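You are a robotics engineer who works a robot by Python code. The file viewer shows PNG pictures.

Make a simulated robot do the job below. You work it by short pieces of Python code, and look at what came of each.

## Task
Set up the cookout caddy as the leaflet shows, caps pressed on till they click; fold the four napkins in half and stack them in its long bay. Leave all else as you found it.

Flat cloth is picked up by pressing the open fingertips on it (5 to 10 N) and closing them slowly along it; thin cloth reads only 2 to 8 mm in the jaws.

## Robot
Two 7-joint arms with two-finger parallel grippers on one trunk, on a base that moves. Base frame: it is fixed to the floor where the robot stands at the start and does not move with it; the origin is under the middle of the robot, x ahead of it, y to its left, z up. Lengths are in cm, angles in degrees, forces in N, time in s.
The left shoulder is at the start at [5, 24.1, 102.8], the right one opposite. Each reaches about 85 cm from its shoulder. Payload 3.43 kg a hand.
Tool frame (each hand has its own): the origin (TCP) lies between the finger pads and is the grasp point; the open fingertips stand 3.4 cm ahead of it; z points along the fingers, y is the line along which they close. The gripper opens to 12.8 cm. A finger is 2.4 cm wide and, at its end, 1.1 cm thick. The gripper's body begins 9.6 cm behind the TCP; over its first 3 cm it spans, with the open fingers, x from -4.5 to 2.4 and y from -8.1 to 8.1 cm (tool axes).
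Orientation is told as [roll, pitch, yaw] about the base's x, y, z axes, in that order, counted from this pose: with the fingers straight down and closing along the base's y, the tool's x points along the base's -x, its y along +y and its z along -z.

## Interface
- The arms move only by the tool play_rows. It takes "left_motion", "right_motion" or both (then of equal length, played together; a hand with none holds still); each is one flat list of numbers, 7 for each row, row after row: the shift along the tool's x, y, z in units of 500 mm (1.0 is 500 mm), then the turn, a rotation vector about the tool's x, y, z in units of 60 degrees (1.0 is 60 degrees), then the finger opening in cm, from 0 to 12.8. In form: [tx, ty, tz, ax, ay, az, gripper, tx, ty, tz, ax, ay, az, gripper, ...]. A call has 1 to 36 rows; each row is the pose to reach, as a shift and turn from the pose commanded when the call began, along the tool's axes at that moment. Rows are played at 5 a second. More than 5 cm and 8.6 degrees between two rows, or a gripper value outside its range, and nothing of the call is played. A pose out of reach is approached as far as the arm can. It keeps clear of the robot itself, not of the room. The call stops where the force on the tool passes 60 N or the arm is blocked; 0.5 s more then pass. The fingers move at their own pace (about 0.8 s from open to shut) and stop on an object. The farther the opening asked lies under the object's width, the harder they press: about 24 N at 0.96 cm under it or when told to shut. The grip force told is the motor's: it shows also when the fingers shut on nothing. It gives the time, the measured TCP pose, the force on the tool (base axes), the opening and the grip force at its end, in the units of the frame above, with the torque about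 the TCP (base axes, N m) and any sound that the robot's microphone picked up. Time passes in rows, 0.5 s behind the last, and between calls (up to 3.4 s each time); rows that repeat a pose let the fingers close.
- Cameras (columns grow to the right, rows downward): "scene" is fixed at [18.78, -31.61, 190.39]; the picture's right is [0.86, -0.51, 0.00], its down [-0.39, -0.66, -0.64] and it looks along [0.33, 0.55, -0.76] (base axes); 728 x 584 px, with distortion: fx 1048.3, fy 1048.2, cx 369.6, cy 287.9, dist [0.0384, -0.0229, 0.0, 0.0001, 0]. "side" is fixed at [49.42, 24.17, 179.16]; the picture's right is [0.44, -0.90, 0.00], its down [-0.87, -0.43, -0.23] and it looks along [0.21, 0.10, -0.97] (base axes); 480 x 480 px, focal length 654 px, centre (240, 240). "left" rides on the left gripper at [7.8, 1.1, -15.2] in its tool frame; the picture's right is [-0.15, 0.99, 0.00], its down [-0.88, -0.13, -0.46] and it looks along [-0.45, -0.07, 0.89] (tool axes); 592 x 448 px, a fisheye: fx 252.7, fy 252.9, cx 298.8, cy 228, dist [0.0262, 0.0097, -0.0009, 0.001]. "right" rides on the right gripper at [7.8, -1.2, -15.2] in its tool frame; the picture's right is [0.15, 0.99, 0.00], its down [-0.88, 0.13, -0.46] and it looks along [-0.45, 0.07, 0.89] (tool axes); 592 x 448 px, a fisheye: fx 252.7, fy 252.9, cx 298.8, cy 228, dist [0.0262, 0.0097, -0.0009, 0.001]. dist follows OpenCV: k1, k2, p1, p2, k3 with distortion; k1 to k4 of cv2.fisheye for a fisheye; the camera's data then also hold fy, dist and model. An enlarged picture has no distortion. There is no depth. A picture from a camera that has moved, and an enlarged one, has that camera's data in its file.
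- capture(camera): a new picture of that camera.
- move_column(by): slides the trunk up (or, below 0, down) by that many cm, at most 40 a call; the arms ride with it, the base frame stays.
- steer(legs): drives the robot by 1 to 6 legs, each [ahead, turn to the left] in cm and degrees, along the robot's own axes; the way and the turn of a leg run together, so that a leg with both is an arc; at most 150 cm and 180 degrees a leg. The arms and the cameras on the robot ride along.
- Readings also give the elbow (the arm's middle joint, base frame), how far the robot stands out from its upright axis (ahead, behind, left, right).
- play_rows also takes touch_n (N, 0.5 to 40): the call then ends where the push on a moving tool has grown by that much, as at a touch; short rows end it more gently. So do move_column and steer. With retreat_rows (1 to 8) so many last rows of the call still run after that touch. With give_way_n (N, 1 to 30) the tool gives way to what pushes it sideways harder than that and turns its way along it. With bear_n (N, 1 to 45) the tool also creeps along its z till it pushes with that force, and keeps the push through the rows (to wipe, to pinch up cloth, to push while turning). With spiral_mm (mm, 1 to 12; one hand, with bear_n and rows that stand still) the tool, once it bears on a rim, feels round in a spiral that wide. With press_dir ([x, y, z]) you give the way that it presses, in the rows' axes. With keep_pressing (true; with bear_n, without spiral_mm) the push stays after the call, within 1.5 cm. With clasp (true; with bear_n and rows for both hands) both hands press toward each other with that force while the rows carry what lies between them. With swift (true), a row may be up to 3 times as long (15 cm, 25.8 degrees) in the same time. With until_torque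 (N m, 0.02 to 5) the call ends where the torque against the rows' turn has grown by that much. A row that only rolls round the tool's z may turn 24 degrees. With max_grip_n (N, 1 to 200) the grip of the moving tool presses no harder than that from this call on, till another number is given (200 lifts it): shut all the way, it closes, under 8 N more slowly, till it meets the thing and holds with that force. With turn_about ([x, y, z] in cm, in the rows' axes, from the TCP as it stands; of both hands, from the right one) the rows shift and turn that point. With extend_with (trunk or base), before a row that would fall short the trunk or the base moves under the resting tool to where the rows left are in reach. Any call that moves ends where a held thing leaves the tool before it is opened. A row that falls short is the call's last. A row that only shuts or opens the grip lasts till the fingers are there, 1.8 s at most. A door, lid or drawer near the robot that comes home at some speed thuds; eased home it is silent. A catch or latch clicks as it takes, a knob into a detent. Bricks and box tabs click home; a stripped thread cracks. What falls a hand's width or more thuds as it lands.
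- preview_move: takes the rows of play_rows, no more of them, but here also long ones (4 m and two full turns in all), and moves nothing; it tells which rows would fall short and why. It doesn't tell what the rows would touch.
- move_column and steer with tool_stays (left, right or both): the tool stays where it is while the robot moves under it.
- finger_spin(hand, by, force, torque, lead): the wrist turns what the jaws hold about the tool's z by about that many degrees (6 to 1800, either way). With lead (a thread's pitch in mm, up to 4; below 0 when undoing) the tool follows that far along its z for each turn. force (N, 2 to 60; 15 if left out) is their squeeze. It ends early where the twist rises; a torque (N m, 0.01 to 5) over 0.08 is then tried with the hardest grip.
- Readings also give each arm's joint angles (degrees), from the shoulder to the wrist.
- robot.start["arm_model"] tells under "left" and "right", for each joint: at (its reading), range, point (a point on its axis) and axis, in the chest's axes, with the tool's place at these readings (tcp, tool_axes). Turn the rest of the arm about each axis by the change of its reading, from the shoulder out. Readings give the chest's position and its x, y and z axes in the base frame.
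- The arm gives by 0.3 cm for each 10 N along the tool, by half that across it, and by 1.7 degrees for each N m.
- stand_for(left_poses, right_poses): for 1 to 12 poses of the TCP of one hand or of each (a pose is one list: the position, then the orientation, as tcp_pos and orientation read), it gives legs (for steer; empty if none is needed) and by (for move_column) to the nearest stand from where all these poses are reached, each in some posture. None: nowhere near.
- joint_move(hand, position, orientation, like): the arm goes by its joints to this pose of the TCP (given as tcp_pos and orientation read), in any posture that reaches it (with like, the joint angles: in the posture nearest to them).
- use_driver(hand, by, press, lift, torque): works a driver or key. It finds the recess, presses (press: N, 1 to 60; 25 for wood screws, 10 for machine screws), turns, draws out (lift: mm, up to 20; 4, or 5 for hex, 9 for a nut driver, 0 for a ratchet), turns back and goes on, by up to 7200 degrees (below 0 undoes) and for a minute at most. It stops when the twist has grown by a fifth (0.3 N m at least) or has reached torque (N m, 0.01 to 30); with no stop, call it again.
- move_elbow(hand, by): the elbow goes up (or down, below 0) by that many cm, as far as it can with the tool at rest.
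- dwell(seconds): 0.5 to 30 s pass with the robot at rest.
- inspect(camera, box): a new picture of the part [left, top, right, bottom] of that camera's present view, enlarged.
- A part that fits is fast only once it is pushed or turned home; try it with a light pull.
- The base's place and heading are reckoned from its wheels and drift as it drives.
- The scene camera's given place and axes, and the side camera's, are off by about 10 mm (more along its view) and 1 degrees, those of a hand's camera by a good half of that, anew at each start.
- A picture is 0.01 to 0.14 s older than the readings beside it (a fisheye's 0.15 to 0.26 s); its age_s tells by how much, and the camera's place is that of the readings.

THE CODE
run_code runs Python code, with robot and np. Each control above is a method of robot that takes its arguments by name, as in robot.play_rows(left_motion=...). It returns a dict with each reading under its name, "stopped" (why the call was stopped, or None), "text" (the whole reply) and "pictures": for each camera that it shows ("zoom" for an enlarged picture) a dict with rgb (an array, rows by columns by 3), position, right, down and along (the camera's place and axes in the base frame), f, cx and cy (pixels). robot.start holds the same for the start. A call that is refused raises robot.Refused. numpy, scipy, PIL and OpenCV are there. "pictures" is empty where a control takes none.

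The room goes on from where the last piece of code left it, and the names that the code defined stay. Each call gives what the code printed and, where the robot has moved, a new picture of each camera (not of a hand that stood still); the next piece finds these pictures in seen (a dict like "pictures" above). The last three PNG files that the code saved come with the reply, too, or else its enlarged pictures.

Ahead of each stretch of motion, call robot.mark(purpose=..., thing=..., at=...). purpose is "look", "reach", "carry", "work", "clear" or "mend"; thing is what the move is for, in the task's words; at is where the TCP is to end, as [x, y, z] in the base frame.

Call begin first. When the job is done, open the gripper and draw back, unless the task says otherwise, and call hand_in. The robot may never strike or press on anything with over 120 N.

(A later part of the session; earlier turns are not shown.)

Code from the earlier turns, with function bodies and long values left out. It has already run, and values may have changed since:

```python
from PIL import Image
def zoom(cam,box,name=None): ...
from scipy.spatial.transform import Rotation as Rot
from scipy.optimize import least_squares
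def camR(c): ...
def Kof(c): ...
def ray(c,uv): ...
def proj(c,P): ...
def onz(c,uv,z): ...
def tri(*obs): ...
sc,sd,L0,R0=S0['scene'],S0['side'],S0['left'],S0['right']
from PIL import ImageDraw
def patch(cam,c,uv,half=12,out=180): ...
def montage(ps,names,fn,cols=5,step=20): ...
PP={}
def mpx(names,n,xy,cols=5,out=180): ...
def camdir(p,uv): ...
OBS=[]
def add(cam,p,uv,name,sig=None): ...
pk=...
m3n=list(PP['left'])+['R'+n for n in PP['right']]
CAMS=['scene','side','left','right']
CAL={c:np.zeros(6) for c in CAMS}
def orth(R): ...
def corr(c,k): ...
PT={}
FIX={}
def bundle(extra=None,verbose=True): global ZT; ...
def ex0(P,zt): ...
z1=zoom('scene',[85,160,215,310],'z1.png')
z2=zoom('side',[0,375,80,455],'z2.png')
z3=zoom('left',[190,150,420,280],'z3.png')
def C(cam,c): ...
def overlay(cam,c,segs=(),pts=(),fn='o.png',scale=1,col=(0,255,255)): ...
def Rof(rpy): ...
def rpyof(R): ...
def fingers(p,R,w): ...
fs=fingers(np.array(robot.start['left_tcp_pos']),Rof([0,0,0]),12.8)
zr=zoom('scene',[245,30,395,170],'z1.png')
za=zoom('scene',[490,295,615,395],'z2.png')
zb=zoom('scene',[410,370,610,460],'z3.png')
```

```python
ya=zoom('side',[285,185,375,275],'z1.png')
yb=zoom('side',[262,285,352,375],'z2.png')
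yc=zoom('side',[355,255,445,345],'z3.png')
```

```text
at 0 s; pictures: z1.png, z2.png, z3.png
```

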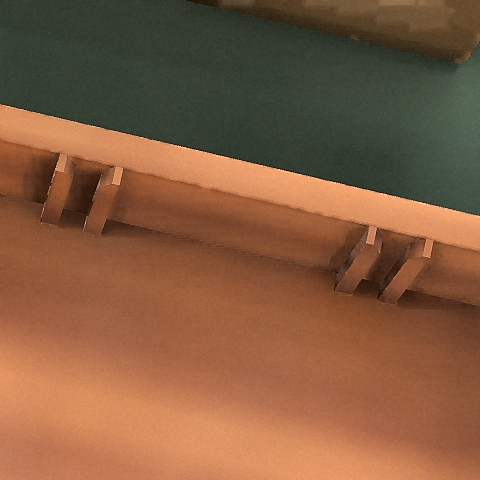

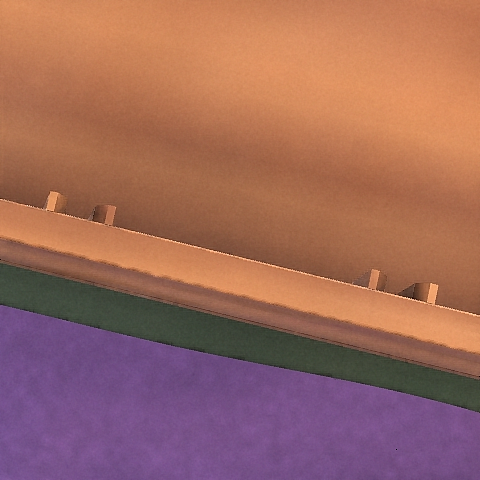

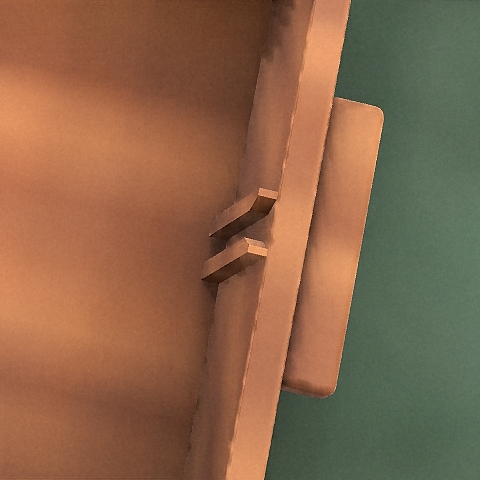

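```python
def frame2(o,ang):
    a=np.radians(ang); return np.array(o,float),np.array([[np.cos(a),-np.sin(a),0],[np.sin(a),np.cos(a),0],[0,0,1]])
d=(PT['cFL']-PT['cFR'])+(PT['cNL']-PT['cNR']); cang=np.degrees(np.arctan2(-d[0],d[1]))
cO,cR=frame2([*((PT['cNR']+PT['cFR'])/2)[:2],ZT],cang)
toC=lambda p:cR.T@(np.array(p)-cO)
print('caddy angle',cang,'size',toC(PT['cFL']),toC(PT['cNR']))
Za,Zb,Ya,Yb,Yc,Zr=C('scene',za),C('scene',zb),C('side',ya),C('side',yb),C('side',yc),C('scene',zr)
for n,o in {'far1a top':[(Za,(160,115)),(Ya,(62,162))],'far1b top':[(Za,(215,157)),(Ya,(117,175))],'far2a top':[(Za,(471,345)),(Ya,(372,235))],'far2b top':[(Za,(528,389)),(Ya,(428,248))],
 'far1a foot L':[(Za,(124,267)),(Ya,(40,221))],'far1a foot R':[(Za,(143,282)),(Ya,(57,225))],'far1b foot L':[(Za,(167,301)),(Ya,(83,231))],'far1b foot R':[(Za,(187,315)),(Ya,(100,235))],
 'far2a foot L':[(Za,(424,496)),(Ya,(335,290))],'far2a foot R':[(Za,(444,511)),(Ya,(352,294))],'far2b foot L':[(Za,(469,531)),(Ya,(378,300))],'far2b foot R':[(Za,(489,546)),(Ya,(396,304))],
 'near1a tip':[(Zb,(73,188)),(Yb,(54,192))],'near1b tip':[(Zb,(109,216)),(Yb,(112,206))],'near2a tip':[(Zb,(269,349)),(Yb,(376,270))],'near2b tip':[(Zb,(307,380)),(Yb,(434,284))],
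 'end a tip':[(Zb,(651,354)),(Yc,(259,192))],'end b tip':[(Zb,(620,384)),(Yc,(247,249))]}.items():
    p,e=tri(*o); print(n,toC(p),e)
zt=PT['cFL'][2]
print('far wall inner',toC(onz(Ya,(200,184),zt)),'outer',toC(onz(Ya,(200,150),zt)))
print('near wall inner',toC(onz(Yb,(200,246),zt)))
print('end wall inner',toC(onz(Yc,(296,100),zt)),toC(onz(Yc,(331,100),zt)))
# rack
d=PT['whF']-PT['whN']; rang=np.degrees(np.arctan2(d[1],d[0])); rO,rR=frame2([*((PT['whN']+PT['whF'])/2)[:2],ZT],rang); toR=lambda p:rR.T@(np.array(p)-rO)
def onplane(c,uv,p0,n):
    o,d=ray(c,uv); return o+d*np.dot(np.array(p0)-o,n)/np.dot(d,n)
print('rack angle',rang,toR(PT['whN']),toR(PT['whF']),toR(PT['orF']))
for n,uv,y in (('wh topN',(308,350),0),('wh topF',(628,140),0),('wh botN',(328,541),-.3),('wh botN side',(322,520),-.3),('or topN',(194,302),6.07),('or topF',(510,100),6.07),('or botN',(214,462),5.77),('or slot top L',(352,207),5.77),('or slot top R',(368,197),5.77),('or slot mid',(364,281),5.77),('bl topN',(80,226),12.14),('bl topF',(398,31),12.14),('bl botN',(105,387),11.84),('bl slotbottom',(254,214),11.84),('bl slot L',(241,152),11.84),('bl slot R',(256,140),11.84)):
    print(n,toR(onplane(Zr,uv,rO+rR[:,1]*y,rR[:,1])))
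print('rack corner',toR(onz(Zr,(388,574),ZT)),toR(onz(Zr,(651,393),ZT)),'table corner',onz(Zr,(472,19),ZT))
SC,SD,LL,RR=C('scene',sc),C('side',sd),C('left',L0),C('right',R0)
print('table near edge',onz(LL,(466,27),ZT),onz(RR,(114,200),ZT),onz(RR,(300,179),ZT))
print('salt',onz(SC,(205,196),ZT),tri((SC,(198,143)),(RR,(552,311))))
print('yellow cap',onz(SC,(656,549),ZT+2),'pepper',onz(SD,(482,168),ZT),'yellow bottle',onz(LL,(97,330),ZT),onz(SC,(728,580),ZT+2))
print('leaflet base',onz(SC,(619,360),ZT),onz(SC,(361,176),ZT),onz(SC,(718,272),ZT))
```

```text
caddy angle 12.580491628354606 size [ 9.26 52.21  6.71] [-9.26 -0.    6.71]
far1a top [ 8.04 18.65  6.74] [0.01, 0.01]
far1b top [ 8.07 17.1   6.65] [0.0, 0.0]
far2a top [8.02 9.99 6.78] [0.0, 0.0]
far2b top [8.03 8.44 6.74] [0.01, 0.01]
far1a foot L [ 7.76 18.75  1.38] [0.0, 0.0]
far1a foot R [ 7.81 18.24  1.26] [0.02, 0.02]
far1b foot L [ 7.78 17.48  1.31] [0.0, 0.0]
far1b foot R [ 7.82 16.96  1.24] [0.03, 0.03]
far2a foot L [ 7.76 10.08  1.38] [0.01, 0.01]
far2a foot R [7.8  9.56 1.3 ] [0.01, 0.01]
far2b foot L [7.77 8.82 1.35] [0.01, 0.01]
far2b foot R [7.79 8.29 1.31] [0.01, 0.01]
near1a tip [-7.82 18.66  6.74] [0.02, 0.02]
near1b tip [-7.8  17.08  6.76] [0.0, 0.0]
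near2a tip [-7.81 10.    6.78] [0.01, 0.01]
near2b tip [-7.79  8.43  6.71] [0.01, 0.01]
end a tip [0.77 1.46 6.76] [0.02, 0.02]
end b tip [-0.78  1.47  6.69] [0.03, 0.03]
far wall inner [ 8.34 14.84  6.71] outer [ 9.29 15.04  6.71]
near wall inner [-8.28 14.6   6.71]
end wall inner [3.46 0.94 6.71] [3.68 0.03 6.71]
rack angle 14.506426996908766 [-8.15 -0.   10.14] [ 8.15 -0.   10.14] [8.15 6.07 8.66]
wh topN [-8.01 -0.   10.1 ]
wh topF [ 8.16 -0.   10.07]
wh botN [-7.91 -0.3   1.12]
wh botN side [-8.14 -0.3   2.31]
or topN [-7.97  6.07  8.67]
or topF [8.12 6.07 8.65]
or botN [-7.95  5.77  1.18]
or slot top L [-0.39  5.77  8.72]
or slot top R [0.42 5.77 8.71]
or slot mid [0.01 5.77 5.  ]
bl topN [-8.02 12.14  8.71]
bl topF [ 8.18 12.14  8.61]
bl botN [-7.93 11.84  1.13]
bl slotbottom [ 0.06 11.84  4.71]
bl slot L [-0.35 11.84  7.87]
bl slot R [ 0.43 11.84  7.99]
rack corner [-6.81 -2.25  0.  ] [ 7.06 -2.36 -0.  ] table corner [91.8  97.46 80.03]
table near edge [17.72 80.34 80.03] [ 43.55 -37.44  80.03] [34.99  0.79 80.03]
salt [54.13 74.8  80.03] (array([53.68, 73.5 , 91.81]), [0.35, 0.35])
yellow cap [72.49 -3.74 82.03] pepper [98.78  5.51 80.03] yellow bottle [ 74.5  -16.73  80.03] [ 76.75 -10.56  82.03]
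leaflet base [87.11 19.44 80.03] [76.12 66.33 80.03] [108.56  23.99  80.03]
at 0 s; pictures: none, as the robot has not moved
```

```python
tO,tR=frame2([0,0,0],12.0); toT=lambda p:tR.T@np.array(p,float); frT=lambda p:tR@np.array(p,float)
frC=lambda p:cO+cR@np.array(p,float); frR=lambda p:rO+rR@np.array(p,float)
print('knee L',tri((LL,(172,90)),(RR,(347,88))),'knee R',tri((LL,(108,112)),(RR,(266,75))))
print('wheel',onz(LL,(205,38),8))
print('teal', tri((LL,(52,92)),(RR,(315,57))))
for n,p in {'white':frR([0,0,8]),'blue':frR([0,12.14,7]),'g1':frC([0,17.87,8]),'g2':frC([0,9.2,8]),'salt':[54,74.6,90],'pepper':[98.8,5,90],'ycap':[72.5,-3.7,82],'rcap':[87,8.5,82],'ybot':[75,-15,90]}.items(): print(n,np.array(p),toT(p))
def ori(yaw,tilt=0,side=0):
    """yaw about z; tilt>0 points the fingers away along the yawed x; side>0 points them to the yawed +y"""
    return Rot.from_euler('z',yaw,degrees=True).as_matrix()@Rot.from_euler('y',-tilt,degrees=True).as_matrix()@Rot.from_euler('x',side,degrees=True).as_matrix()@np.diag([-1.,1,-1])
pose=lambda p,R:[float(v) for v in [*p,*rpyof(R)]]
for tilt in (0,20,35):
    Lp=[pose(frR([0,0,8]),ori(rang,tilt)),pose(frR([0,12.14,7]),ori(rang,tilt)),pose(frC([0,17.87,8]),ori(cang,tilt)),pose(frC([0,9.2,8]),ori(cang,tilt)),pose(frC([0,9.2,8]),ori(cang-90,tilt))]
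    r=robot.stand_for(left_poses=Lp); print(tilt,r['text'])
    Rp=[pose([98.8,5,90],ori(12,tilt)),pose([87,8.5,83],ori(12,tilt)),pose(frC([4.2,13.5,15]),ori(12,tilt))]
    r=robot.stand_for(right_poses=Rp); print(tilt,r['text'])
    r=robot.stand_for(left_poses=Lp,right_poses=Rp); print(tilt,r['text'])
zoom('left',[40,5,240,150],'z1.png');zoom('right',[220,5,420,150],'z2.png')
```

```text
knee L (array([14.74, 12.91, 37.05]), [0.34, 0.34]) knee R (array([ 14.56, -12.71,  39.97]), [0.08, 0.08])
wheel [-8.75 18.21  8.  ]
teal (array([12.37,  0.48, 74.22]), [1.14, 1.14])
white [78.42 74.43 88.03] [92.18 56.49 88.03]
blue [75.38 86.18 87.03] [91.65 68.62 87.03]
g1 [68.88 25.92 88.03] [72.76 11.03 88.03]
g2 [70.77 17.46 88.03] [72.85  2.36 88.03]
salt [54.  74.6 90. ] [68.33 61.74 90.  ]
pepper [98.8  5.  90. ] [ 97.68 -15.65  90.  ]
ycap [72.5 -3.7 82. ] [ 70.15 -18.69  82.  ]
rcap [87.   8.5 82. ] [86.87 -9.77 82.  ]
ybot [ 75 -15  90] [ 70.24 -30.27  90.  ]
0 legs: None
by: None
0 legs: None
by: None
0 legs: None
by: None
20 legs: [[0.0, 76.0], [30.92, 0.0], [0.0, -106.0]]
by: 0.0
20 legs: [[15.0, 0.0], [0.0, 90.0]]
by: 0.0
20 legs: None
by: None
35 legs: [[0.0, 76.0], [30.92, 0.0], [0.0, -106.0]]
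by: 0.0
35 legs: [[0.0, -26.6], [16.77, 0.0], [0.0, 86.6]]
by: 0.0
35 legs: None
by: None
at 0 s; pictures: scene, side, z1.png, z2.png
```

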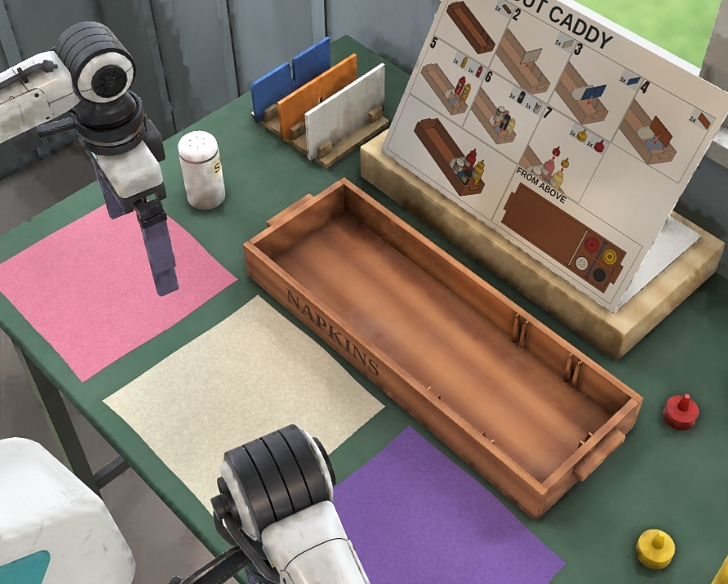

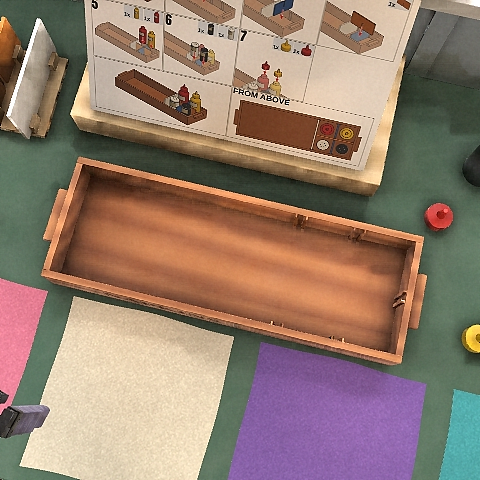

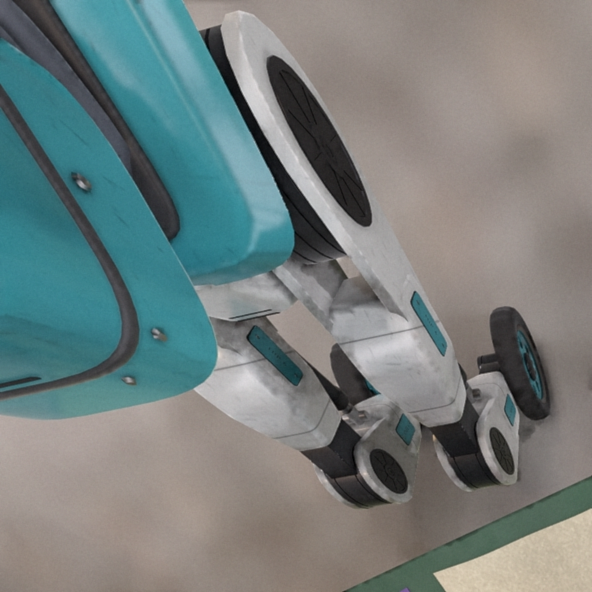

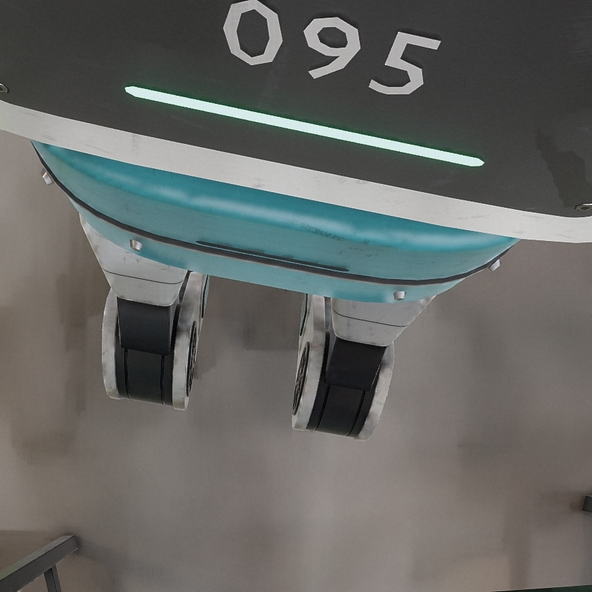

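```python
AM=robot.start['arm_model']
def rotm(a,t):
    a=np.asarray(a,float);K=np.array([[0,-a[2],a[1]],[a[2],0,-a[0]],[-a[1],a[0],0]]);return np.eye(3)+np.sin(t)*K+(1-np.cos(t))*K@K
for h in AM:
    AM[h]['ax']=np.array(AM[h]['axis'])/np.linalg.norm(AM[h]['axis'],axis=1)[:,None]; AM[h]['pt']=np.array(AM[h]['point'],float); AM[h]['R0']=orth(np.array(AM[h]['tool_axes']).T)
def fk(h,q):
    m=AM[h];R=np.eye(3);t=np.zeros(3);P=[];A=[]
    for i in range(7):
        p=R@m['pt'][i]+t;a=R@m['ax'][i];P.append(p);A.append(a)
        Ri=rotm(a,np.radians(q[i]-m['at'][i]));R=Ri@R;t=Ri@(t-p)+p
    return R@np.array(m['tcp'])+t,R@m['R0'],np.array(P),np.array(A)
def ik(h,p,R,q0,it=60,null=0.0):
    q=np.array(q0,float);rg=np.array(AM[h]['range']);mid=rg.mean(1);hw=(rg[:,1]-rg[:,0])/2
    for k in range(it):
        t,Rt,P,A=fk(h,q);e=np.r_[p-t,20*Rot.from_matrix(R@Rt.T).as_rotvec()]
        if np.linalg.norm(e)<0.01 and (k>5 or not null):break
        J=np.r_[np.cross(A,t-P).T,20*A.T]
        Jp=J.T@np.linalg.inv(J@J.T+2*np.eye(6)); dq=Jp@e
        if null and k<it-15:
            s=(q-mid)/hw; dq+=(np.eye(7)-np.linalg.pinv(J)@J)@(-null*s**5)
        dq*=min(1,0.3/max(1e-9,np.abs(dq).max()))
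        q=np.clip(q+np.degrees(dq),rg[:,0]+2,rg[:,1]-2)
    t,Rt,P,A=fk(h,q);e=np.r_[p-t,20*Rot.from_matrix(R@Rt.T).as_rotvec()]
    return q,np.linalg.norm(e),P
for h in AM:
    for e in (2,15,25,35,50):
        q=np.array(AM[h]['at']);q[3]=e;P=fk(h,q)[2];print(h,e,round(np.linalg.norm(P[5]-P[1]),1),end='; ')
print()
zl=C('left',zoom('left',[40,5,240,150]));zq=C('right',zoom('right',[220,5,420,150]))
for n,a,b in (('outer screw',(82,182),(495,265)),('inner screw L',(158,333),(400,295)),('inner screw R',(128,380),(135,245))): print(n,tri((zl,a),(zq,b)))
print('hip disc',[onplane(zl,uv,[0,y,0],[0,1,0]) for y in (15,18) for uv in ((318,140),(370,225))])
def chest(u,v,rel,z):
    return np.array([*frT([u,v,0])[:2],z]),rotm([0,0,1],np.radians(12+rel))
def follow(h,st,poses,q0,show=True):
    cp,cRm=st;q=np.array(q0,float);p0,R0_,_,_=fk(h,q);out=[]
    for n,p,R in poses:
        p1=cRm.T@(np.array(p)-cp);R1=cRm.T@R;rv=Rot.from_matrix(R1@R0_.T).as_rotvec()
        N=int(max(np.linalg.norm(p1-p0)/6,np.linalg.norm(rv)/.2))+1
        for k in range(1,N+1):
            q,e,P=ik(h,p0+(p1-p0)*k/N,Rot.from_rotvec(rv*k/N).as_matrix()@R0_,q,it=30,null=.3)
        p0,R0_=p1,R1
        if show: print(f'{n:9s}',np.round(q).astype(int),'err %.2f'%e,'d %.1f'%np.linalg.norm(P[5]-P[1]),'elbow',toT(cp+cRm@P[3]))
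    return q
flip=np.diag([-1.,-1,1])
for st in ((15,17,-35,106),(14,24,-40,108)):
  for tilt in (25,35):
    print(st,tilt)
    ps=[('white',frR([-1,0,8.5]),ori(rang,tilt)),('g1',frC([-1,17.87,8.5]),ori(cang,tilt)),('blue',frR([-2.5,12.14,7.5]),ori(rang,tilt)),('g2',frC([-2.5,9.2,7.5]),ori(cang,tilt)),('orange',frR([-4,6,8]),ori(rang,tilt)),('g3',frC([0,13.2,8]),ori(cang-90,tilt))]
    follow('left',chest(*st),ps,AM['left']['at'])
```

```text
left 2 61.1; left 15 61.0; left 25 60.4; left 35 59.4; left 50 57.0; right 2 61.1; right 15 61.0; right 25 60.4; right 35 59.4; right 50 57.0; 
outer screw (array([ 7.85, 14.47, 82.61]), [3.66, 3.66])
inner screw L (array([11.22,  9.12, 79.32]), [1.62, 1.62])
inner screw R (array([ 8.71, -9.84, 68.77]), [1.67, 1.67])
hip disc [array([-16.81,  15.  ,  53.52]), array([-12.32,  15.  ,  48.94]), array([-13.01,  18.  ,  58.75]), array([-8.88, 18.  , 54.55])]
(15, 17, -35, 106) 25
white     [ 17  97 -21  66  93 -65  13] err 0.00 d 53.3 elbow [ 51.28  58.67 109.73]
g1        [-47 140  43 113  88 -68 100] err 0.00 d 37.1 elbow [ 59.37  38.5  121.64]
blue      [ 46  96 -49  47 100 -66 -11] err 0.00 d 57.6 elbow [ 50.39  59.48 108.21]
g2        [ 96  35 -93 101  70 -95 100] err 0.00 d 42.0 elbow [ 63.82  32.1  108.72]
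orange    [ 77 100 -74  67  89 -69   5] err 0.00 d 53.1 elbow [ 47.98  61.03 107.33]
g3        [ 78  57 -67  97  92 -79 -16] err 0.00 d 43.6 elbow [ 62.22  43.73 102.82]
(15, 17, -35, 106) 35
white     [ 37 104 -49  78  92 -48  20] err 0.00 d 49.9 elbow [ 48.19  60.32 111.75]
g1        [  88   51  -84  119   57 -102   99] err 0.01 d 34.2 elbow [ 63.29  40.44 105.6 ]
blue      [ 76 104 -80  61  98 -53  -6] err 0.00 d 54.6 elbow [ 46.18  61.93 107.64]
g2        [ 95  34 -94 107  60 -98 106] err 0.01 d 39.7 elbow [ 63.82  31.41 108.19]
orange    [ 76 108 -79  78  89 -53  10] err 0.00 d 50.0 elbow [ 44.37  62.68 108.21]
g3        [ 73  63 -66 100  96 -67 -20] err 0.00 d 42.1 elbow [ 60.81  47.04 102.19]
(14, 24, -40, 108) 25
white     [ 26 102 -38  75  94 -59  24] err 0.00 d 50.8 elbow [ 52.27  63.27 113.49]
g1        [ 88  47 -84 105  65 -98  97] err 0.01 d 40.2 elbow [ 64.36  40.78 107.52]
blue      [ 73 103 -78  63  95 -63   2] err 0.00 d 54.2 elbow [ 49.23  65.87 110.  ]
g2        [ 94  30 -93  90  69 -93 100] err 0.00 d 45.9 elbow [ 63.52  32.13 109.64]
orange    [ 74 106 -77  78  88 -64  17] err 0.00 d 50.1 elbow [ 48.25  66.42 110.2 ]
g3        [ 76  53 -68  91  87 -77 -13] err 0.00 d 45.6 elbow [ 63.68  44.47 103.87]
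(14, 24, -40, 108) 35
white     [ 37 107 -54  86  86 -45  34] err 0.00 d 47.3 elbow [ 49.79  64.69 114.86]
g1        [  86   46  -86  111   54 -101  102] err 0.01 d 37.7 elbow [ 64.35  40.3  106.59]
blue      [ 72 111 -84  74  95 -47   8] err 0.00 d 51.1 elbow [ 45.87  67.52 111.05]
g2        [ 92  29 -94  96  58 -97 106] err 0.00 d 43.9 elbow [ 63.4   31.48 108.64]
orange    [ 71 112 -81  88  84 -49  24] err 0.00 d 46.8 elbow [ 45.23  67.75 111.44]
g3        [ 70  59 -64  96  90 -66 -16] err 0.00 d 43.8 elbow [ 62.71  47.89 102.75]
at 0 s; pictures: 095_zoom.png, 096_zoom.png
```

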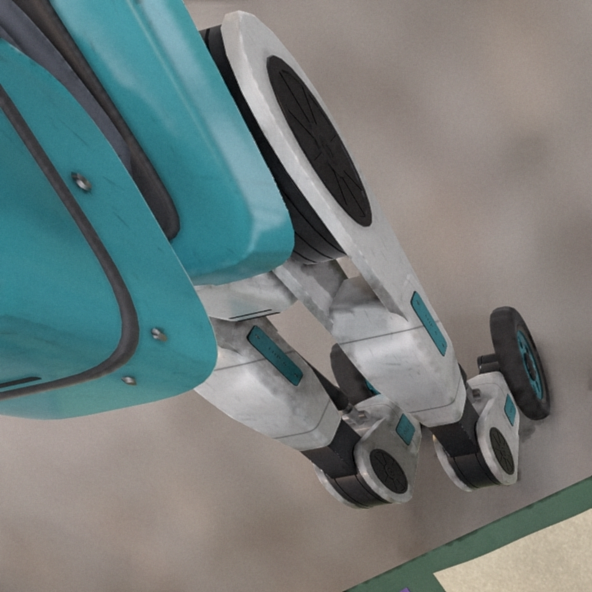

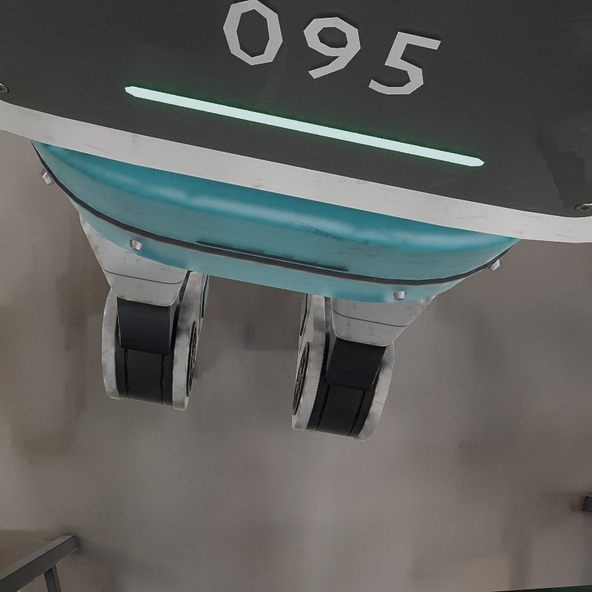

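```python
print(tri((zl,(158,333)),(zq,(495,265))),tri((zl,(128,380)),(zq,(400,295))))
wl=zoom('left',[0,0,592,448],'z1.png'); wr=zoom('right',[0,0,592,448],'z2.png')
print(wl['f'],wl['cx'],wl['cy'],wl['rgb'].shape)
zoom('left',[150,0,450,60],'z3.png');
```

```text
(array([11.44, 12.91, 82.83]), [0.1, 0.1]) (array([13.62,  7.88, 82.88]), [0.06, 0.06])
138.0 295.8 295.8 (592, 592, 3)
at 0 s; pictures: z1.png, z2.png, z3.png
```

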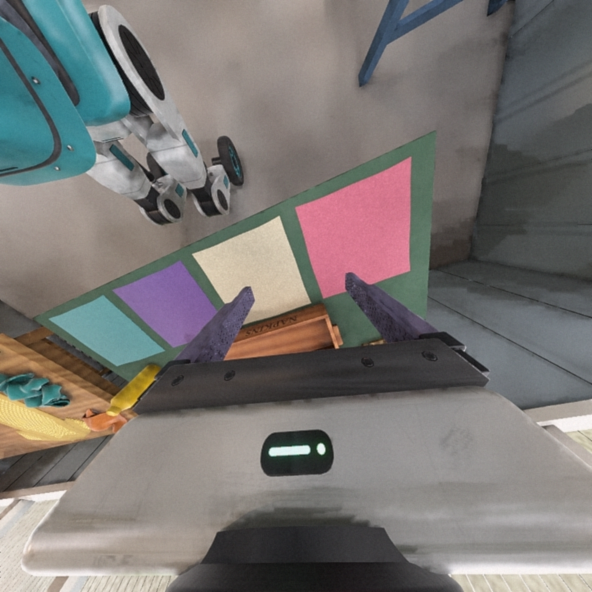

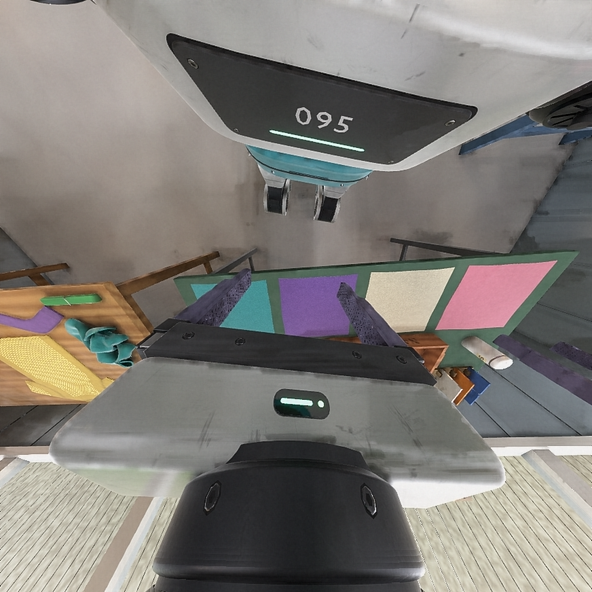

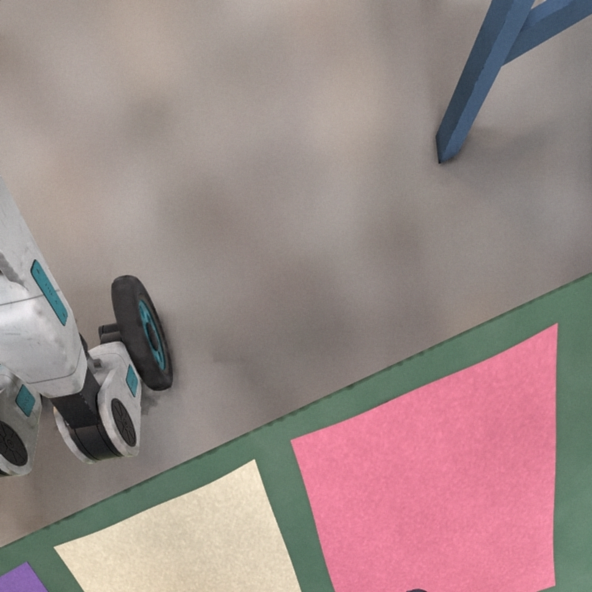

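```python
WL,WR=C('left',wl),C('right',wr)
print('blue foot',onz(WL,(362,85),0),'2nd foot',onz(WL,(492,14),0),tri((WL,(362,85)),(WR,(460,153))))
print('wall',onz(WL,(472,255),0),onz(WL,(508,30),0))
print('table leg',tri((WR,(391,240)),(WL,(300,200))),onz(WR,(391,240),0),onz(WR,(256,250),0))
print('side table',onz(WR,(110,283),80),onz(WR,(110,283),70),onz(WR,(218,252),0))
for st in ((14,19,-36,106),):
  for tilt in (30,):
    print(st,tilt)
    ps=[('white',frR([0,0,8.5]),ori(rang,tilt)),('g1',frC([0,17.87,8.5]),ori(cang,tilt)),('blue',frR([-2,12.14,7.5]),ori(rang,tilt)),('g2',frC([-2,9.2,7.5]),ori(cang,tilt)),('orange',frR([-4,6,8]),ori(rang,tilt)),('g3',frC([0,13.2,8]),ori(cang-90,tilt))]
    follow('left',chest(*st),ps,AM['left']['at'])
for st in ((14,19,10,108),(14,19,35,108)):
    print(st)
    ps=[('ybot',frT([70,-30,94]),ori(12,0)),('cell',frC([4.2,4.9,15]),ori(12,0)),('cell',frC([4.2,13.5,15]),ori(12,0)),('pepper',frT([97.7,-15.7,90]),ori(12,30)),('rcap',frT([86.9,-9.8,84]),ori(12,10)),('ycap',frT([70,-18.7,84]),ori(12,0))]
    follow('right',chest(*st),ps,AM['right']['at'])
```

```text
blue foot [-31.94  97.39   0.  ] 2nd foot [-44.81 156.61   0.  ] (array([-32.77,  97.85,  -0.9 ]), [0.32, 0.32])
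wall [ 72.74 194.92   0.  ] [-39.09 166.44   0.  ]
table leg (array([20.99, 55.41, 35.17]), [2.05, 2.05]) [23.03 77.47  0.  ] [ 47.27 -32.02   0.  ]
side table [ 48.7  -58.81  80.  ] [ 54.89 -72.63  70.  ] [ 53.7  -64.17   0.  ]
(14, 19, -36, 106) 30
white     [ 22  98 -27  69  90 -59  17] err 0.00 d 52.4 elbow [ 50.65  60.28 109.84]
g1        [  88   49  -81  111   61 -100   94] err 0.01 d 38.0 elbow [ 62.85  40.7  105.35]
blue      [ 75  99 -75  55  95 -62  -6] err 0.00 d 56.0 elbow [ 48.41  62.06 107.18]
g2        [ 96  33 -94  99  65 -95 101] err 0.00 d 42.8 elbow [ 62.98  32.03 108.51]
orange    [ 76 103 -76  74  88 -62  10] err 0.00 d 51.2 elbow [ 46.12  63.3  107.71]
g3        [ 76  57 -66  95  92 -74 -18] err 0.00 d 44.1 elbow [ 61.46  45.35 102.22]
(14, 19, 10, 108)
ybot      [ 108   68  -97   61  -89  101 -170] err 2.56 d 54.5 elbow [ 40.49 -29.35 111.75]
cell      [ 105   37  -99   59  -80   97 -148] err 0.00 d 55.0 elbow [ 50.88 -16.1  114.68]
cell      [ 105   26  -99   55  -78   96 -141] err 0.00 d 55.9 elbow [ 52.6  -10.53 115.14]
pepper    [  91   31  -90   21  -90   59 -170] err 4.34 d 60.7 elbow [ 52.75 -13.17 108.54]
rcap      [  89   30  -90   30  -91   79 -170] err 0.12 d 60.0 elbow [ 52.87 -12.77 107.65]
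ycap      [  91   67  -92   80  -89   89 -157] err 0.00 d 49.2 elbow [ 41.67 -28.79 108.2 ]
(14, 19, 35, 108)
ybot      [  68  114  -63   75  -83   98 -170] err 3.92 d 50.7 elbow [ 40.38 -27.35 113.02]
cell      [  73   80  -50   88  -94  113 -139] err 0.01 d 46.6 elbow [ 54.95 -18.73 107.17]
cell      [  94   71  -76   88  -89  108 -128] err 0.01 d 46.5 elbow [ 58.03 -14.68 109.28]
pepper    [  90   78  -84   51  -98   65 -170] err 0.64 d 56.9 elbow [ 55.96 -17.57 108.18]
rcap      [  83   83  -83   70  -95   80 -157] err 0.00 d 52.3 elbow [ 54.31 -19.42 107.5 ]
ycap      [  65  112  -76   97  -82   80 -160] err 0.00 d 43.4 elbow [ 41.55 -27.06 112.59]
at 0 s; pictures: none, as the robot has not moved
```

```python
ST=dict(robot.start); CMD={}
def sync(h=None):
    for k in ([h] if h else ['left','right']):
        CMD[k]=[np.array(ST[k+'_tcp_pos'],float),Rof(ST[k+'_orientation']),CMD[k][2] if k in CMD else 12.8]
def upd(r,show=True,hands=('left','right')):
    ST.update({k:v for k,v in r.items() if k not in('pictures','text')})
    if show:
        print('t',r.get('clock'),'stopped:',r.get('stopped'))
        for h in hands:
            if h+'_tcp_pos' in r: print(' ',h,r[h+'_tcp_pos'],r[h+'_orientation'],'F',r[h+'_contact_force'],'M',r[h+'_moment'],'w',r[h+'_width'],'gf',r[h+'_gripper_force'],'q',r.get(h+'_joint angles'))
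        ex=[l for l in r['text'].split('\n') if not l.startswith(('left_','right_','clock','trunk travel','robot x','stands out','chest '))]
        if ex: print('  ',ex)
    return r
sync()
tgt=frT([13.8,19,0]); hd=np.degrees(np.arctan2(tgt[1],tgt[0]))
robot.mark(purpose='reach',thing='white divider',at=[float(v) for v in frR([0,0,8.6])])
r=robot.steer(legs=[[0,float(hd)],[float(np.hypot(*tgt[:2])),0],[0,float(-24-hd)]])
print(r['text']); upd(r,False); sync()
```

```text
clock: 8.4
left_tcp_pos: [65.1, 50.8, 103.2]
left_orientation: [0.1, 0.1, -25.1]
left_contact_force: [0.4, -3.5, -1.0]
left_moment: [0.42, 0.21, 0.08]
left_width: 12.8
left_gripper_force: 0.0
left_joint angles: [-3.3, 128.3, 6.8, 82.5, 127.7, -96.8, -1.7]
left_elbow: [37.3, 61.1, 122.1]
right_tcp_pos: [37.1, 7.81, 106.18]
right_orientation: [0.0, 0.0, -25.1]
right_contact_force: [0.6, -1.2, 0.5]
right_moment: [0.17, 0.05, -0.02]
right_width: 12.8
right_gripper_force: 0.0
right_joint angles: [134.3, 13.4, -87.4, 94.8, -45.6, 97.9, -94.4]
right_elbow: [21.3, -17.2, 124.3]
trunk travel left (down, up): [-19.9, 20.2]
robot x, y, heading: [9.66, 20.78, -25.0]
stands out: [42.0, 28.0, 59.0, 35.0]
chest position: [9.48, 20.79, 102.8]
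chest axes: [[0.9056, -0.4241, -0.0001], [0.4241, 0.9056, 0.0002], [0.0, -0.0002, 1.0]]
at 8 s; pictures: scene, right, left, side
```

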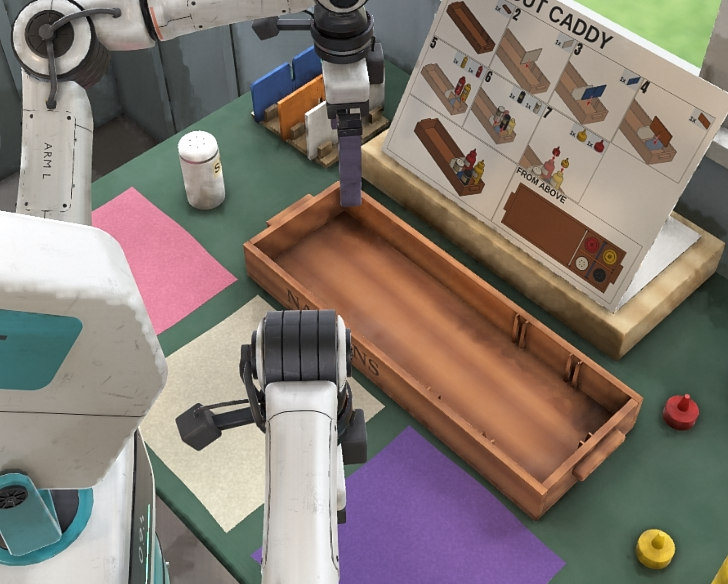

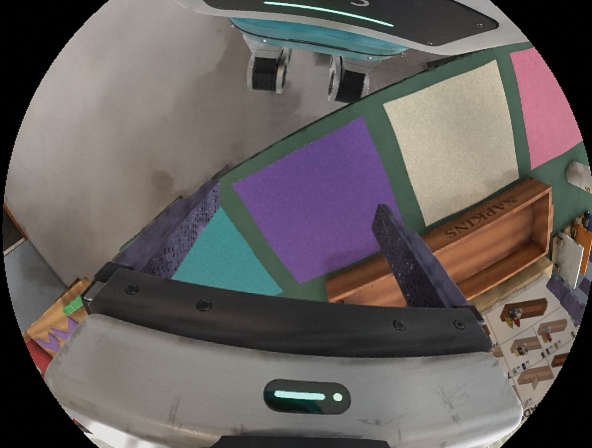

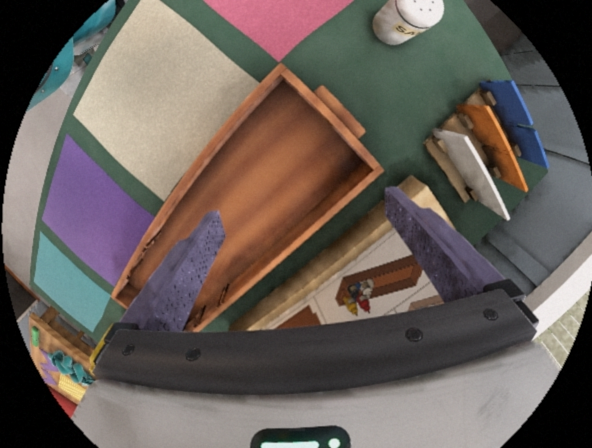

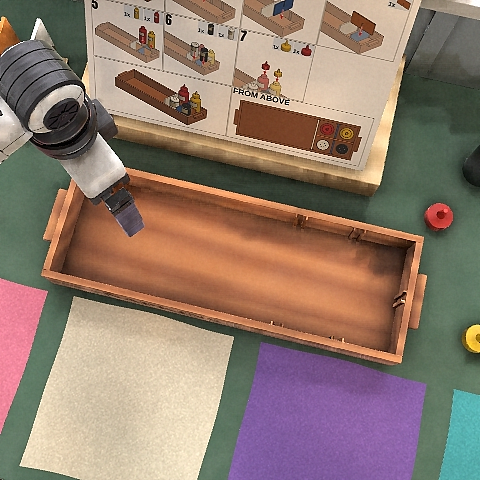

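```python
def patchP(cam,c,P,half=9,out=180):
    return patch(cam,c,proj(C(cam,c),P),half,out)
S1={k:seen[k] for k in seen}
nl=['pinkFR','creamFL','creamFR','creamNR','purpNL','purpFL','purpNR','tealNL','tealNR','cNL','cFL','cNR','whN','whF','orF']
nr=['pinkFR','pinkNR','creamFL','creamFR','creamNR','creamNL','purpNL','purpNR','purpFR','tealNL','tealFL','cNL','cFL','cNR','whN']
Q1={n:patchP('left',S1['left'],PT[n],12) for n in nl}; Q2={n:patchP('right',S1['right'],PT[n],12) for n in nr}
montage(list(Q1.values()),nl,'m1.png'); montage(list(Q2.values()),nr,'m2.png')
TIP={}
for h in('left','right'):
    p=np.array(ST[h+'_tcp_pos']);R=Rof(ST[h+'_orientation'])
    for sx in(1,-1):
        for sy in(1,-1): TIP[f'{h[0]}x{sx}y{sy}']=patchP(h,S1[h],p+R@[1.2*sx,6.4*sy,3.4],12)
montage(list(TIP.values()),list(TIP),'m3.png',cols=4)
```

```text
at 8 s; pictures: m1.png, m2.png, m3.png
```

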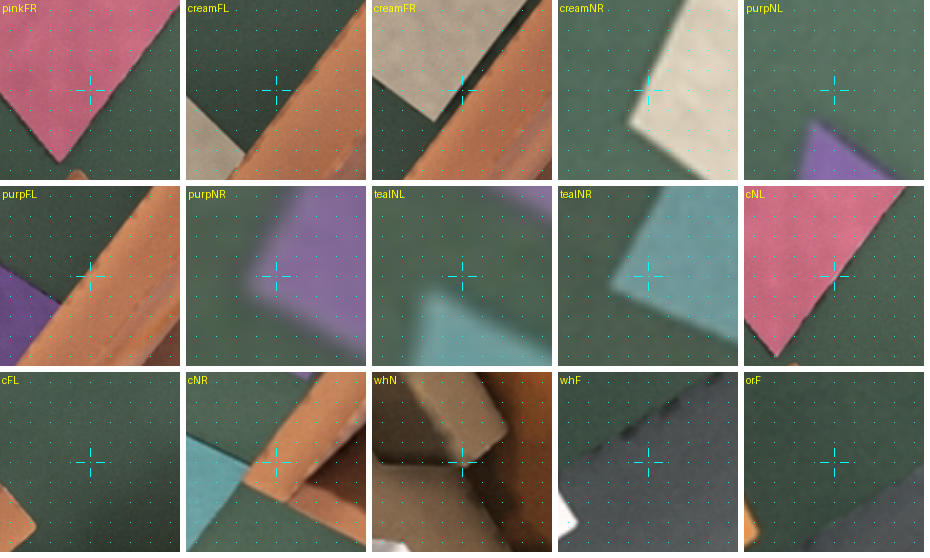

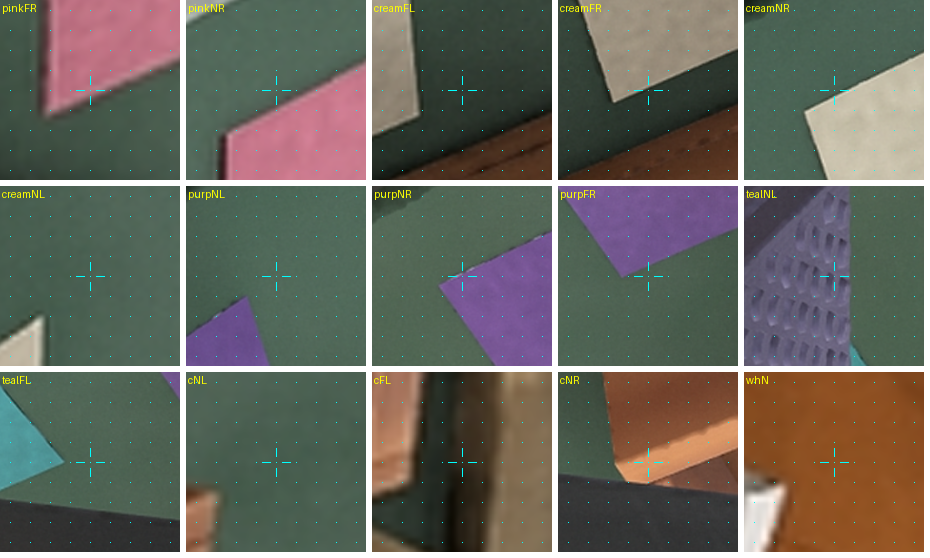

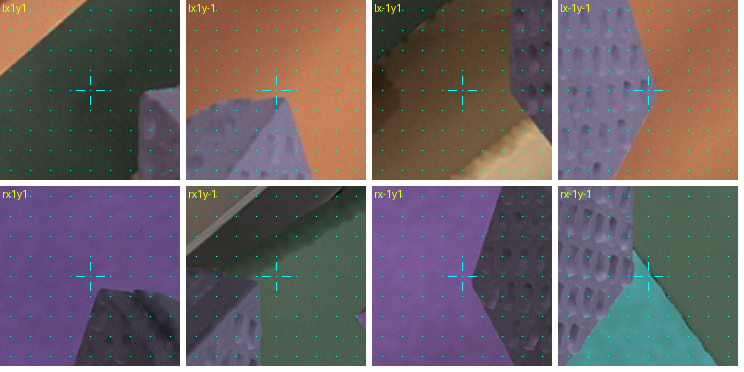

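```python
OB=[dict(cam=o[0],c=o[1],d=o[2],pt=o[3],sig=o[4],st=0,tool=None,shot=0) for o in OBS]
ODO={0:np.zeros(3),1:np.zeros(3)}; ODC={0:np.zeros(3),1:np.array([9.5,20.8,0])}; CUR=1
TIPG=np.array([1.1,6.4,3.4]); SHOT=[0]
def add(cam,p,uv,name,sig=None,tool=None,st=None):
    d=camdir(p,uv); d/=np.linalg.norm(d)
    if sig is None: sig={'scene':0.0003,'side':0.0004}.get(cam,0.0015)
    OB.append(dict(cam=cam,c={a:np.array(p[a],float) for a in ('position','right','down','along')},d=d,pt=name,sig=sig,st=CUR if st is None else st,tool=tool,shot=ST['clock']))
def Tw(s=None,odo=None):
    s=CUR if s is None else s; k=(odo or ODO)[s]; R=rotm([0,0,1],k[2]); return R,ODC[s]-R@ODC[s]+np.array([k[0],k[1],0])
def o2w(p,R=None,s=None):
    A,t=Tw(s); return A@np.array(p,float)+t if R is None else (A@np.array(p,float)+t,A@R)
def w2o(p,R=None,s=None):
    A,t=Tw(s); return A.T@(np.array(p,float)-t) if R is None else (A.T@(np.array(p,float)-t),A.T@R)
def C(cam,c,s=None):
    c2=corr(c,CAL[cam])
    if cam in('left','right'):
        A,t=Tw(s); c2['position']=A@c2['position']+t
        for a in('right','down','along'): c2[a]=A@c2[a]
    return c2
def tcp(h): return o2w(ST[h+'_tcp_pos'],Rof(ST[h+'_orientation']))
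def addm(cam,Q,picks,cols=5,tip=None,sig=None):
    for n,xy in picks.items():
        uv=mpx(Q,n,xy,cols,Q[n]['rgb'].shape[0]); assert 0<=uv[0]<=Q[n]['rgb'].shape[0] and 0<=uv[1]<=Q[n]['rgb'].shape[0],(n,uv)
        if tip:
            h='left' if n[0]=='l' else 'right'; sx,sy=[int(v) for v in n[2:].split('y')]
            add(cam or h,Q[n],uv,None,tool=(np.array(ST[h+'_tcp_pos']),Rof(ST[h+'_orientation']),sx,sy,ST[h+'_width']),sig=sig or 0.002)
        else: add(cam,Q[n],uv,n,sig=sig)
from scipy.sparse import lil_matrix
def bundle(extra=None,verbose=1):
    global ZT,TIPG
    names=sorted({o['pt'] for o in OB if o['pt']})
    for n in names:
        if n not in PT:
            A=np.zeros((3,3));b=np.zeros(3)
            for o in OB:
                if o['pt']==n:
                    c=C(o['cam'],o['c'],o['st']); d=camR(c).T@o['d']; M=np.eye(3)-np.outer(d,d);A+=M;b+=M@c['position']
            A[2,2]+=1e-3;b[2]+=1e-3*85; PT[n]=np.linalg.solve(A,b)
    sts=[s for s in ODO if s]; shots=sorted({(o['cam'],o['shot']) for o in OB if o['cam'] in('left','right')})
    x0=np.r_[np.concatenate([CAL[c] for c in CAMS]),np.concatenate([PT[n] for n in names]),np.concatenate([ODO[s] for s in sts]),np.zeros(6*len(shots)),TIPG,ZT]
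    n1=24+3*len(names); n2=n1+3*len(sts)
    Rs=np.array([orth(camR(o['c'])) for o in OB]); Ps=np.array([o['c']['position'] for o in OB]); Ds=np.array([o['d'] for o in OB]); Sg=np.array([o['sig'] for o in OB])
    ci=np.array([CAMS.index(o['cam']) for o in OB]); hand=ci>=2; ist=np.array([o['tool'] is not None for o in OB])
    pi=np.array([names.index(o['pt']) if o['pt'] else 0 for o in OB]); allst=[0]+sts; si=np.array([allst.index(o['st']) for o in OB])
    shi=np.array([shots.index((o['cam'],o['shot'])) if o['cam'] in('left','right') else 0 for o in OB]); usesh=hand&~ist
    ti=np.where(ist)[0]
    nap=[i for i,n in enumerate(names) if n[:4] in('pink','crea','purp','teal')]
    def f(x,det=False):
        cal=x[:24].reshape(4,6); dR=Rot.from_rotvec(cal[:,3:]).as_matrix()
        PP_=x[24:n1].reshape(-1,3); odo={0:np.zeros(3),**{s:x[n1+3*i:n1+3*i+3] for i,s in enumerate(sts)}}; sh=x[n2:-4].reshape(-1,6); g=x[-4:-1]; zt=x[-1]
        T=[Tw(s,odo) for s in allst]; A=np.array([t[0] for t in T])[si]; t=np.array([t[1] for t in T])[si]
        X=PP_[pi].copy()
        X[hand]=np.einsum('nji,nj->ni',A[hand],X[hand]-t[hand])
        for i in ti:
            p,R,sx,sy,w=OB[i]['tool']; q=p+R@np.array([sx*g[0],sy*(g[1]-6.4+w/2),g[2]]); X[i]=q if hand[i] else A[i]@q+t[i]
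        q=np.einsum('nij,nj->ni',Rs,X-Ps)-cal[ci,:3]; q=np.einsum('nji,nj->ni',dR[ci],q)
        q[usesh]=q[usesh]+sh[shi[usesh],:3]+np.cross(sh[shi[usesh],3:],q[usesh])
        q/=np.linalg.norm(q,axis=1)[:,None]; r=(q-Ds)/Sg[:,None]
        if det: return np.linalg.norm(r,axis=1)
        pr=cal/(np.array([1,1,.55,.55])[:,None]*np.r_[.6,.6,1.0,[np.radians(.65)]*3])
        out=[r.ravel(),pr.ravel(),(PP_[nap,2]-zt-0.2)/0.1,(g-[1.1,6.4,3.4])/[.15,.2,.12],(sh/np.r_[[.05]*3,[np.radians(.08)]*3]).ravel()]+[odo[s]/[5,5,.1] for s in sts]
        if extra: out.append(np.array(extra(dict(zip(names,PP_)),zt)))
        return np.concatenate(out)
    s=least_squares(f,x0,loss='soft_l1',f_scale=2.5,x_scale='jac',max_nfev=40); x=s.x
    for i,c in enumerate(CAMS): CAL[c]=x[6*i:6*i+6]
    for i,n in enumerate(names): PT[n]=x[24+3*i:27+3*i]
    for i,k in enumerate(sts): ODO[k]=x[n1+3*i:n1+3*i+3]
    TIPG=x[-4:-1]; ZT=x[-1]; sg=np.sqrt(np.diag(np.linalg.pinv(s.jac.T@s.jac)))
    if verbose:
        for i,c in enumerate(CAMS): print(c,CAL[c][:3],np.degrees(CAL[c][3:]),'sd',sg[6*i:6*i+3],np.degrees(sg[6*i+3:6*i+6]))
        print('ZT %.2f %.2f cost %.1f'%(ZT,sg[-1],s.cost),'tip',TIPG,'odo',{k:(ODO[k][:2],round(np.degrees(ODO[k][2]),2)) for k in sts})
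        if verbose>1:
            for i,n in enumerate(names): print(n,PT[n],sg[24+3*i:27+3*i])
        e=f(x,True); print('bad',[(o['cam'],o['shot'],o['pt'],round(v,1)) for o,v in zip(OB,e) if v>2.5])
addm('left',Q1,{'pinkFR':(59,163),'creamFR':(434,122),'creamNR':(628,125),'purpNL':(811,119),'purpNR':(245,290),'tealNR':(610,287),'cFL':(37,527),'cNR':(243,480)})
addm('right',Q2,{'pinkFR':(48,116),'pinkNR':(227,134),'creamFL':(419,115),'creamFR':(613,103),'creamNR':(805,112),'creamNL':(45,315),'purpNL':(247,295),'purpNR':(439,285),'purpFR':(623,277),'tealFL':(65,462),'cNL':(220,490),'cNR':(615,465)})
addm(None,TIP,{'lx1y1':(143,92),'lx1y-1':(285,97),'lx-1y1':(510,90),'lx-1y-1':(655,103),'rx1y1':(101,288),'rx1y-1':(259,282),'rx-1y1':(471,283),'rx-1y-1':(633,279)},cols=4,tip=True)
bundle(ex0,2)
Q3={n:patchP('left',S1['left'],PT[n],9) for n in ['cNL','whN','whF','orF','tealNL']}
montage(list(Q3.values()),list(Q3),'m1.png')
p,R=tcp('left')
a=zoom('scene',[310,150,400,222]); overlay('scene',a,fingers(p,R,12.8),fn='o1.png')
a=zoom('side',[85,170,165,250]); overlay('side',a,fingers(p,R,12.8),fn='o2.png');
```

```text
scene [-0.19  0.54 -0.72] [-0.39  0.06  0.46] sd [0.32 0.29 0.35] [0.11 0.13 0.11]
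side [-0.17  0.12  1.1 ] [ 0.24  0.08 -0.12] sd [0.3  0.31 0.34] [0.18 0.17 0.12]
left [-0.42 -0.18  0.65] [0.14 0.21 0.02] sd [0.05 0.08 0.31] [0.16 0.11 0.1 ]
right [ 0.25  0.2  -0.36] [-0.52 -0.45 -0.03] sd [0.05 0.08 0.32] [0.16 0.12 0.09]
ZT 80.09 0.29 cost 12.6 tip [1.19 6.55 3.37] odo {1: (array([-0.19,  0.42]), np.float64(0.51))}
cFL [70.18 61.05 86.75] [0.17 0.1  0.29]
cFR [81.45 10.41 86.75] [0.18 0.12 0.29]
cNL [52.22 57.06 86.75] [0.16 0.08 0.29]
cNR [63.49  6.41 86.75] [0.16 0.1  0.29]
creamFL [51.85 53.29 80.27] [0.16 0.08 0.29]
creamFR [57.08 28.88 80.29] [0.15 0.08 0.29]
creamNL [27.28 48.16 80.32] [0.15 0.08 0.29]
creamNR [32.53 23.73 80.29] [0.15 0.07 0.29]
orF [84.46 81.78 88.67] [0.26 0.3  0.42]
pinkFL [45.56 81.57 80.29] [0.19 0.19 0.31]
pinkFR [50.77 57.15 80.28] [0.16 0.09 0.29]
pinkNL [20.96 76.38 80.32] [0.18 0.16 0.3 ]
pinkNR [26.2  52.03 80.32] [0.15 0.08 0.29]
purpFL [58.16 25.02 80.28] [0.16 0.09 0.3 ]
purpFR [63.4   0.62 80.28] [0.17 0.11 0.3 ]
purpNL [33.59 19.88 80.28] [0.15 0.07 0.29]
purpNR [38.81 -4.51 80.32] [0.16 0.09 0.3 ]
redtip [87.38  8.74 84.61] [0.19 0.13 0.31]
tealFL [64.47 -3.24 80.28] [0.18 0.12 0.3 ]
tealNL [39.88 -8.38 80.29] [0.17 0.11 0.31]
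tealNR [ 45.05 -32.8   80.28] [0.19 0.21 0.3 ]
whF [85.97 75.94 90.14] [0.23 0.21 0.35]
whN [70.3  71.91 90.14] [0.2  0.18 0.35]
bad []
at 8 s; pictures: m1.png, o1.png, o2.png
```

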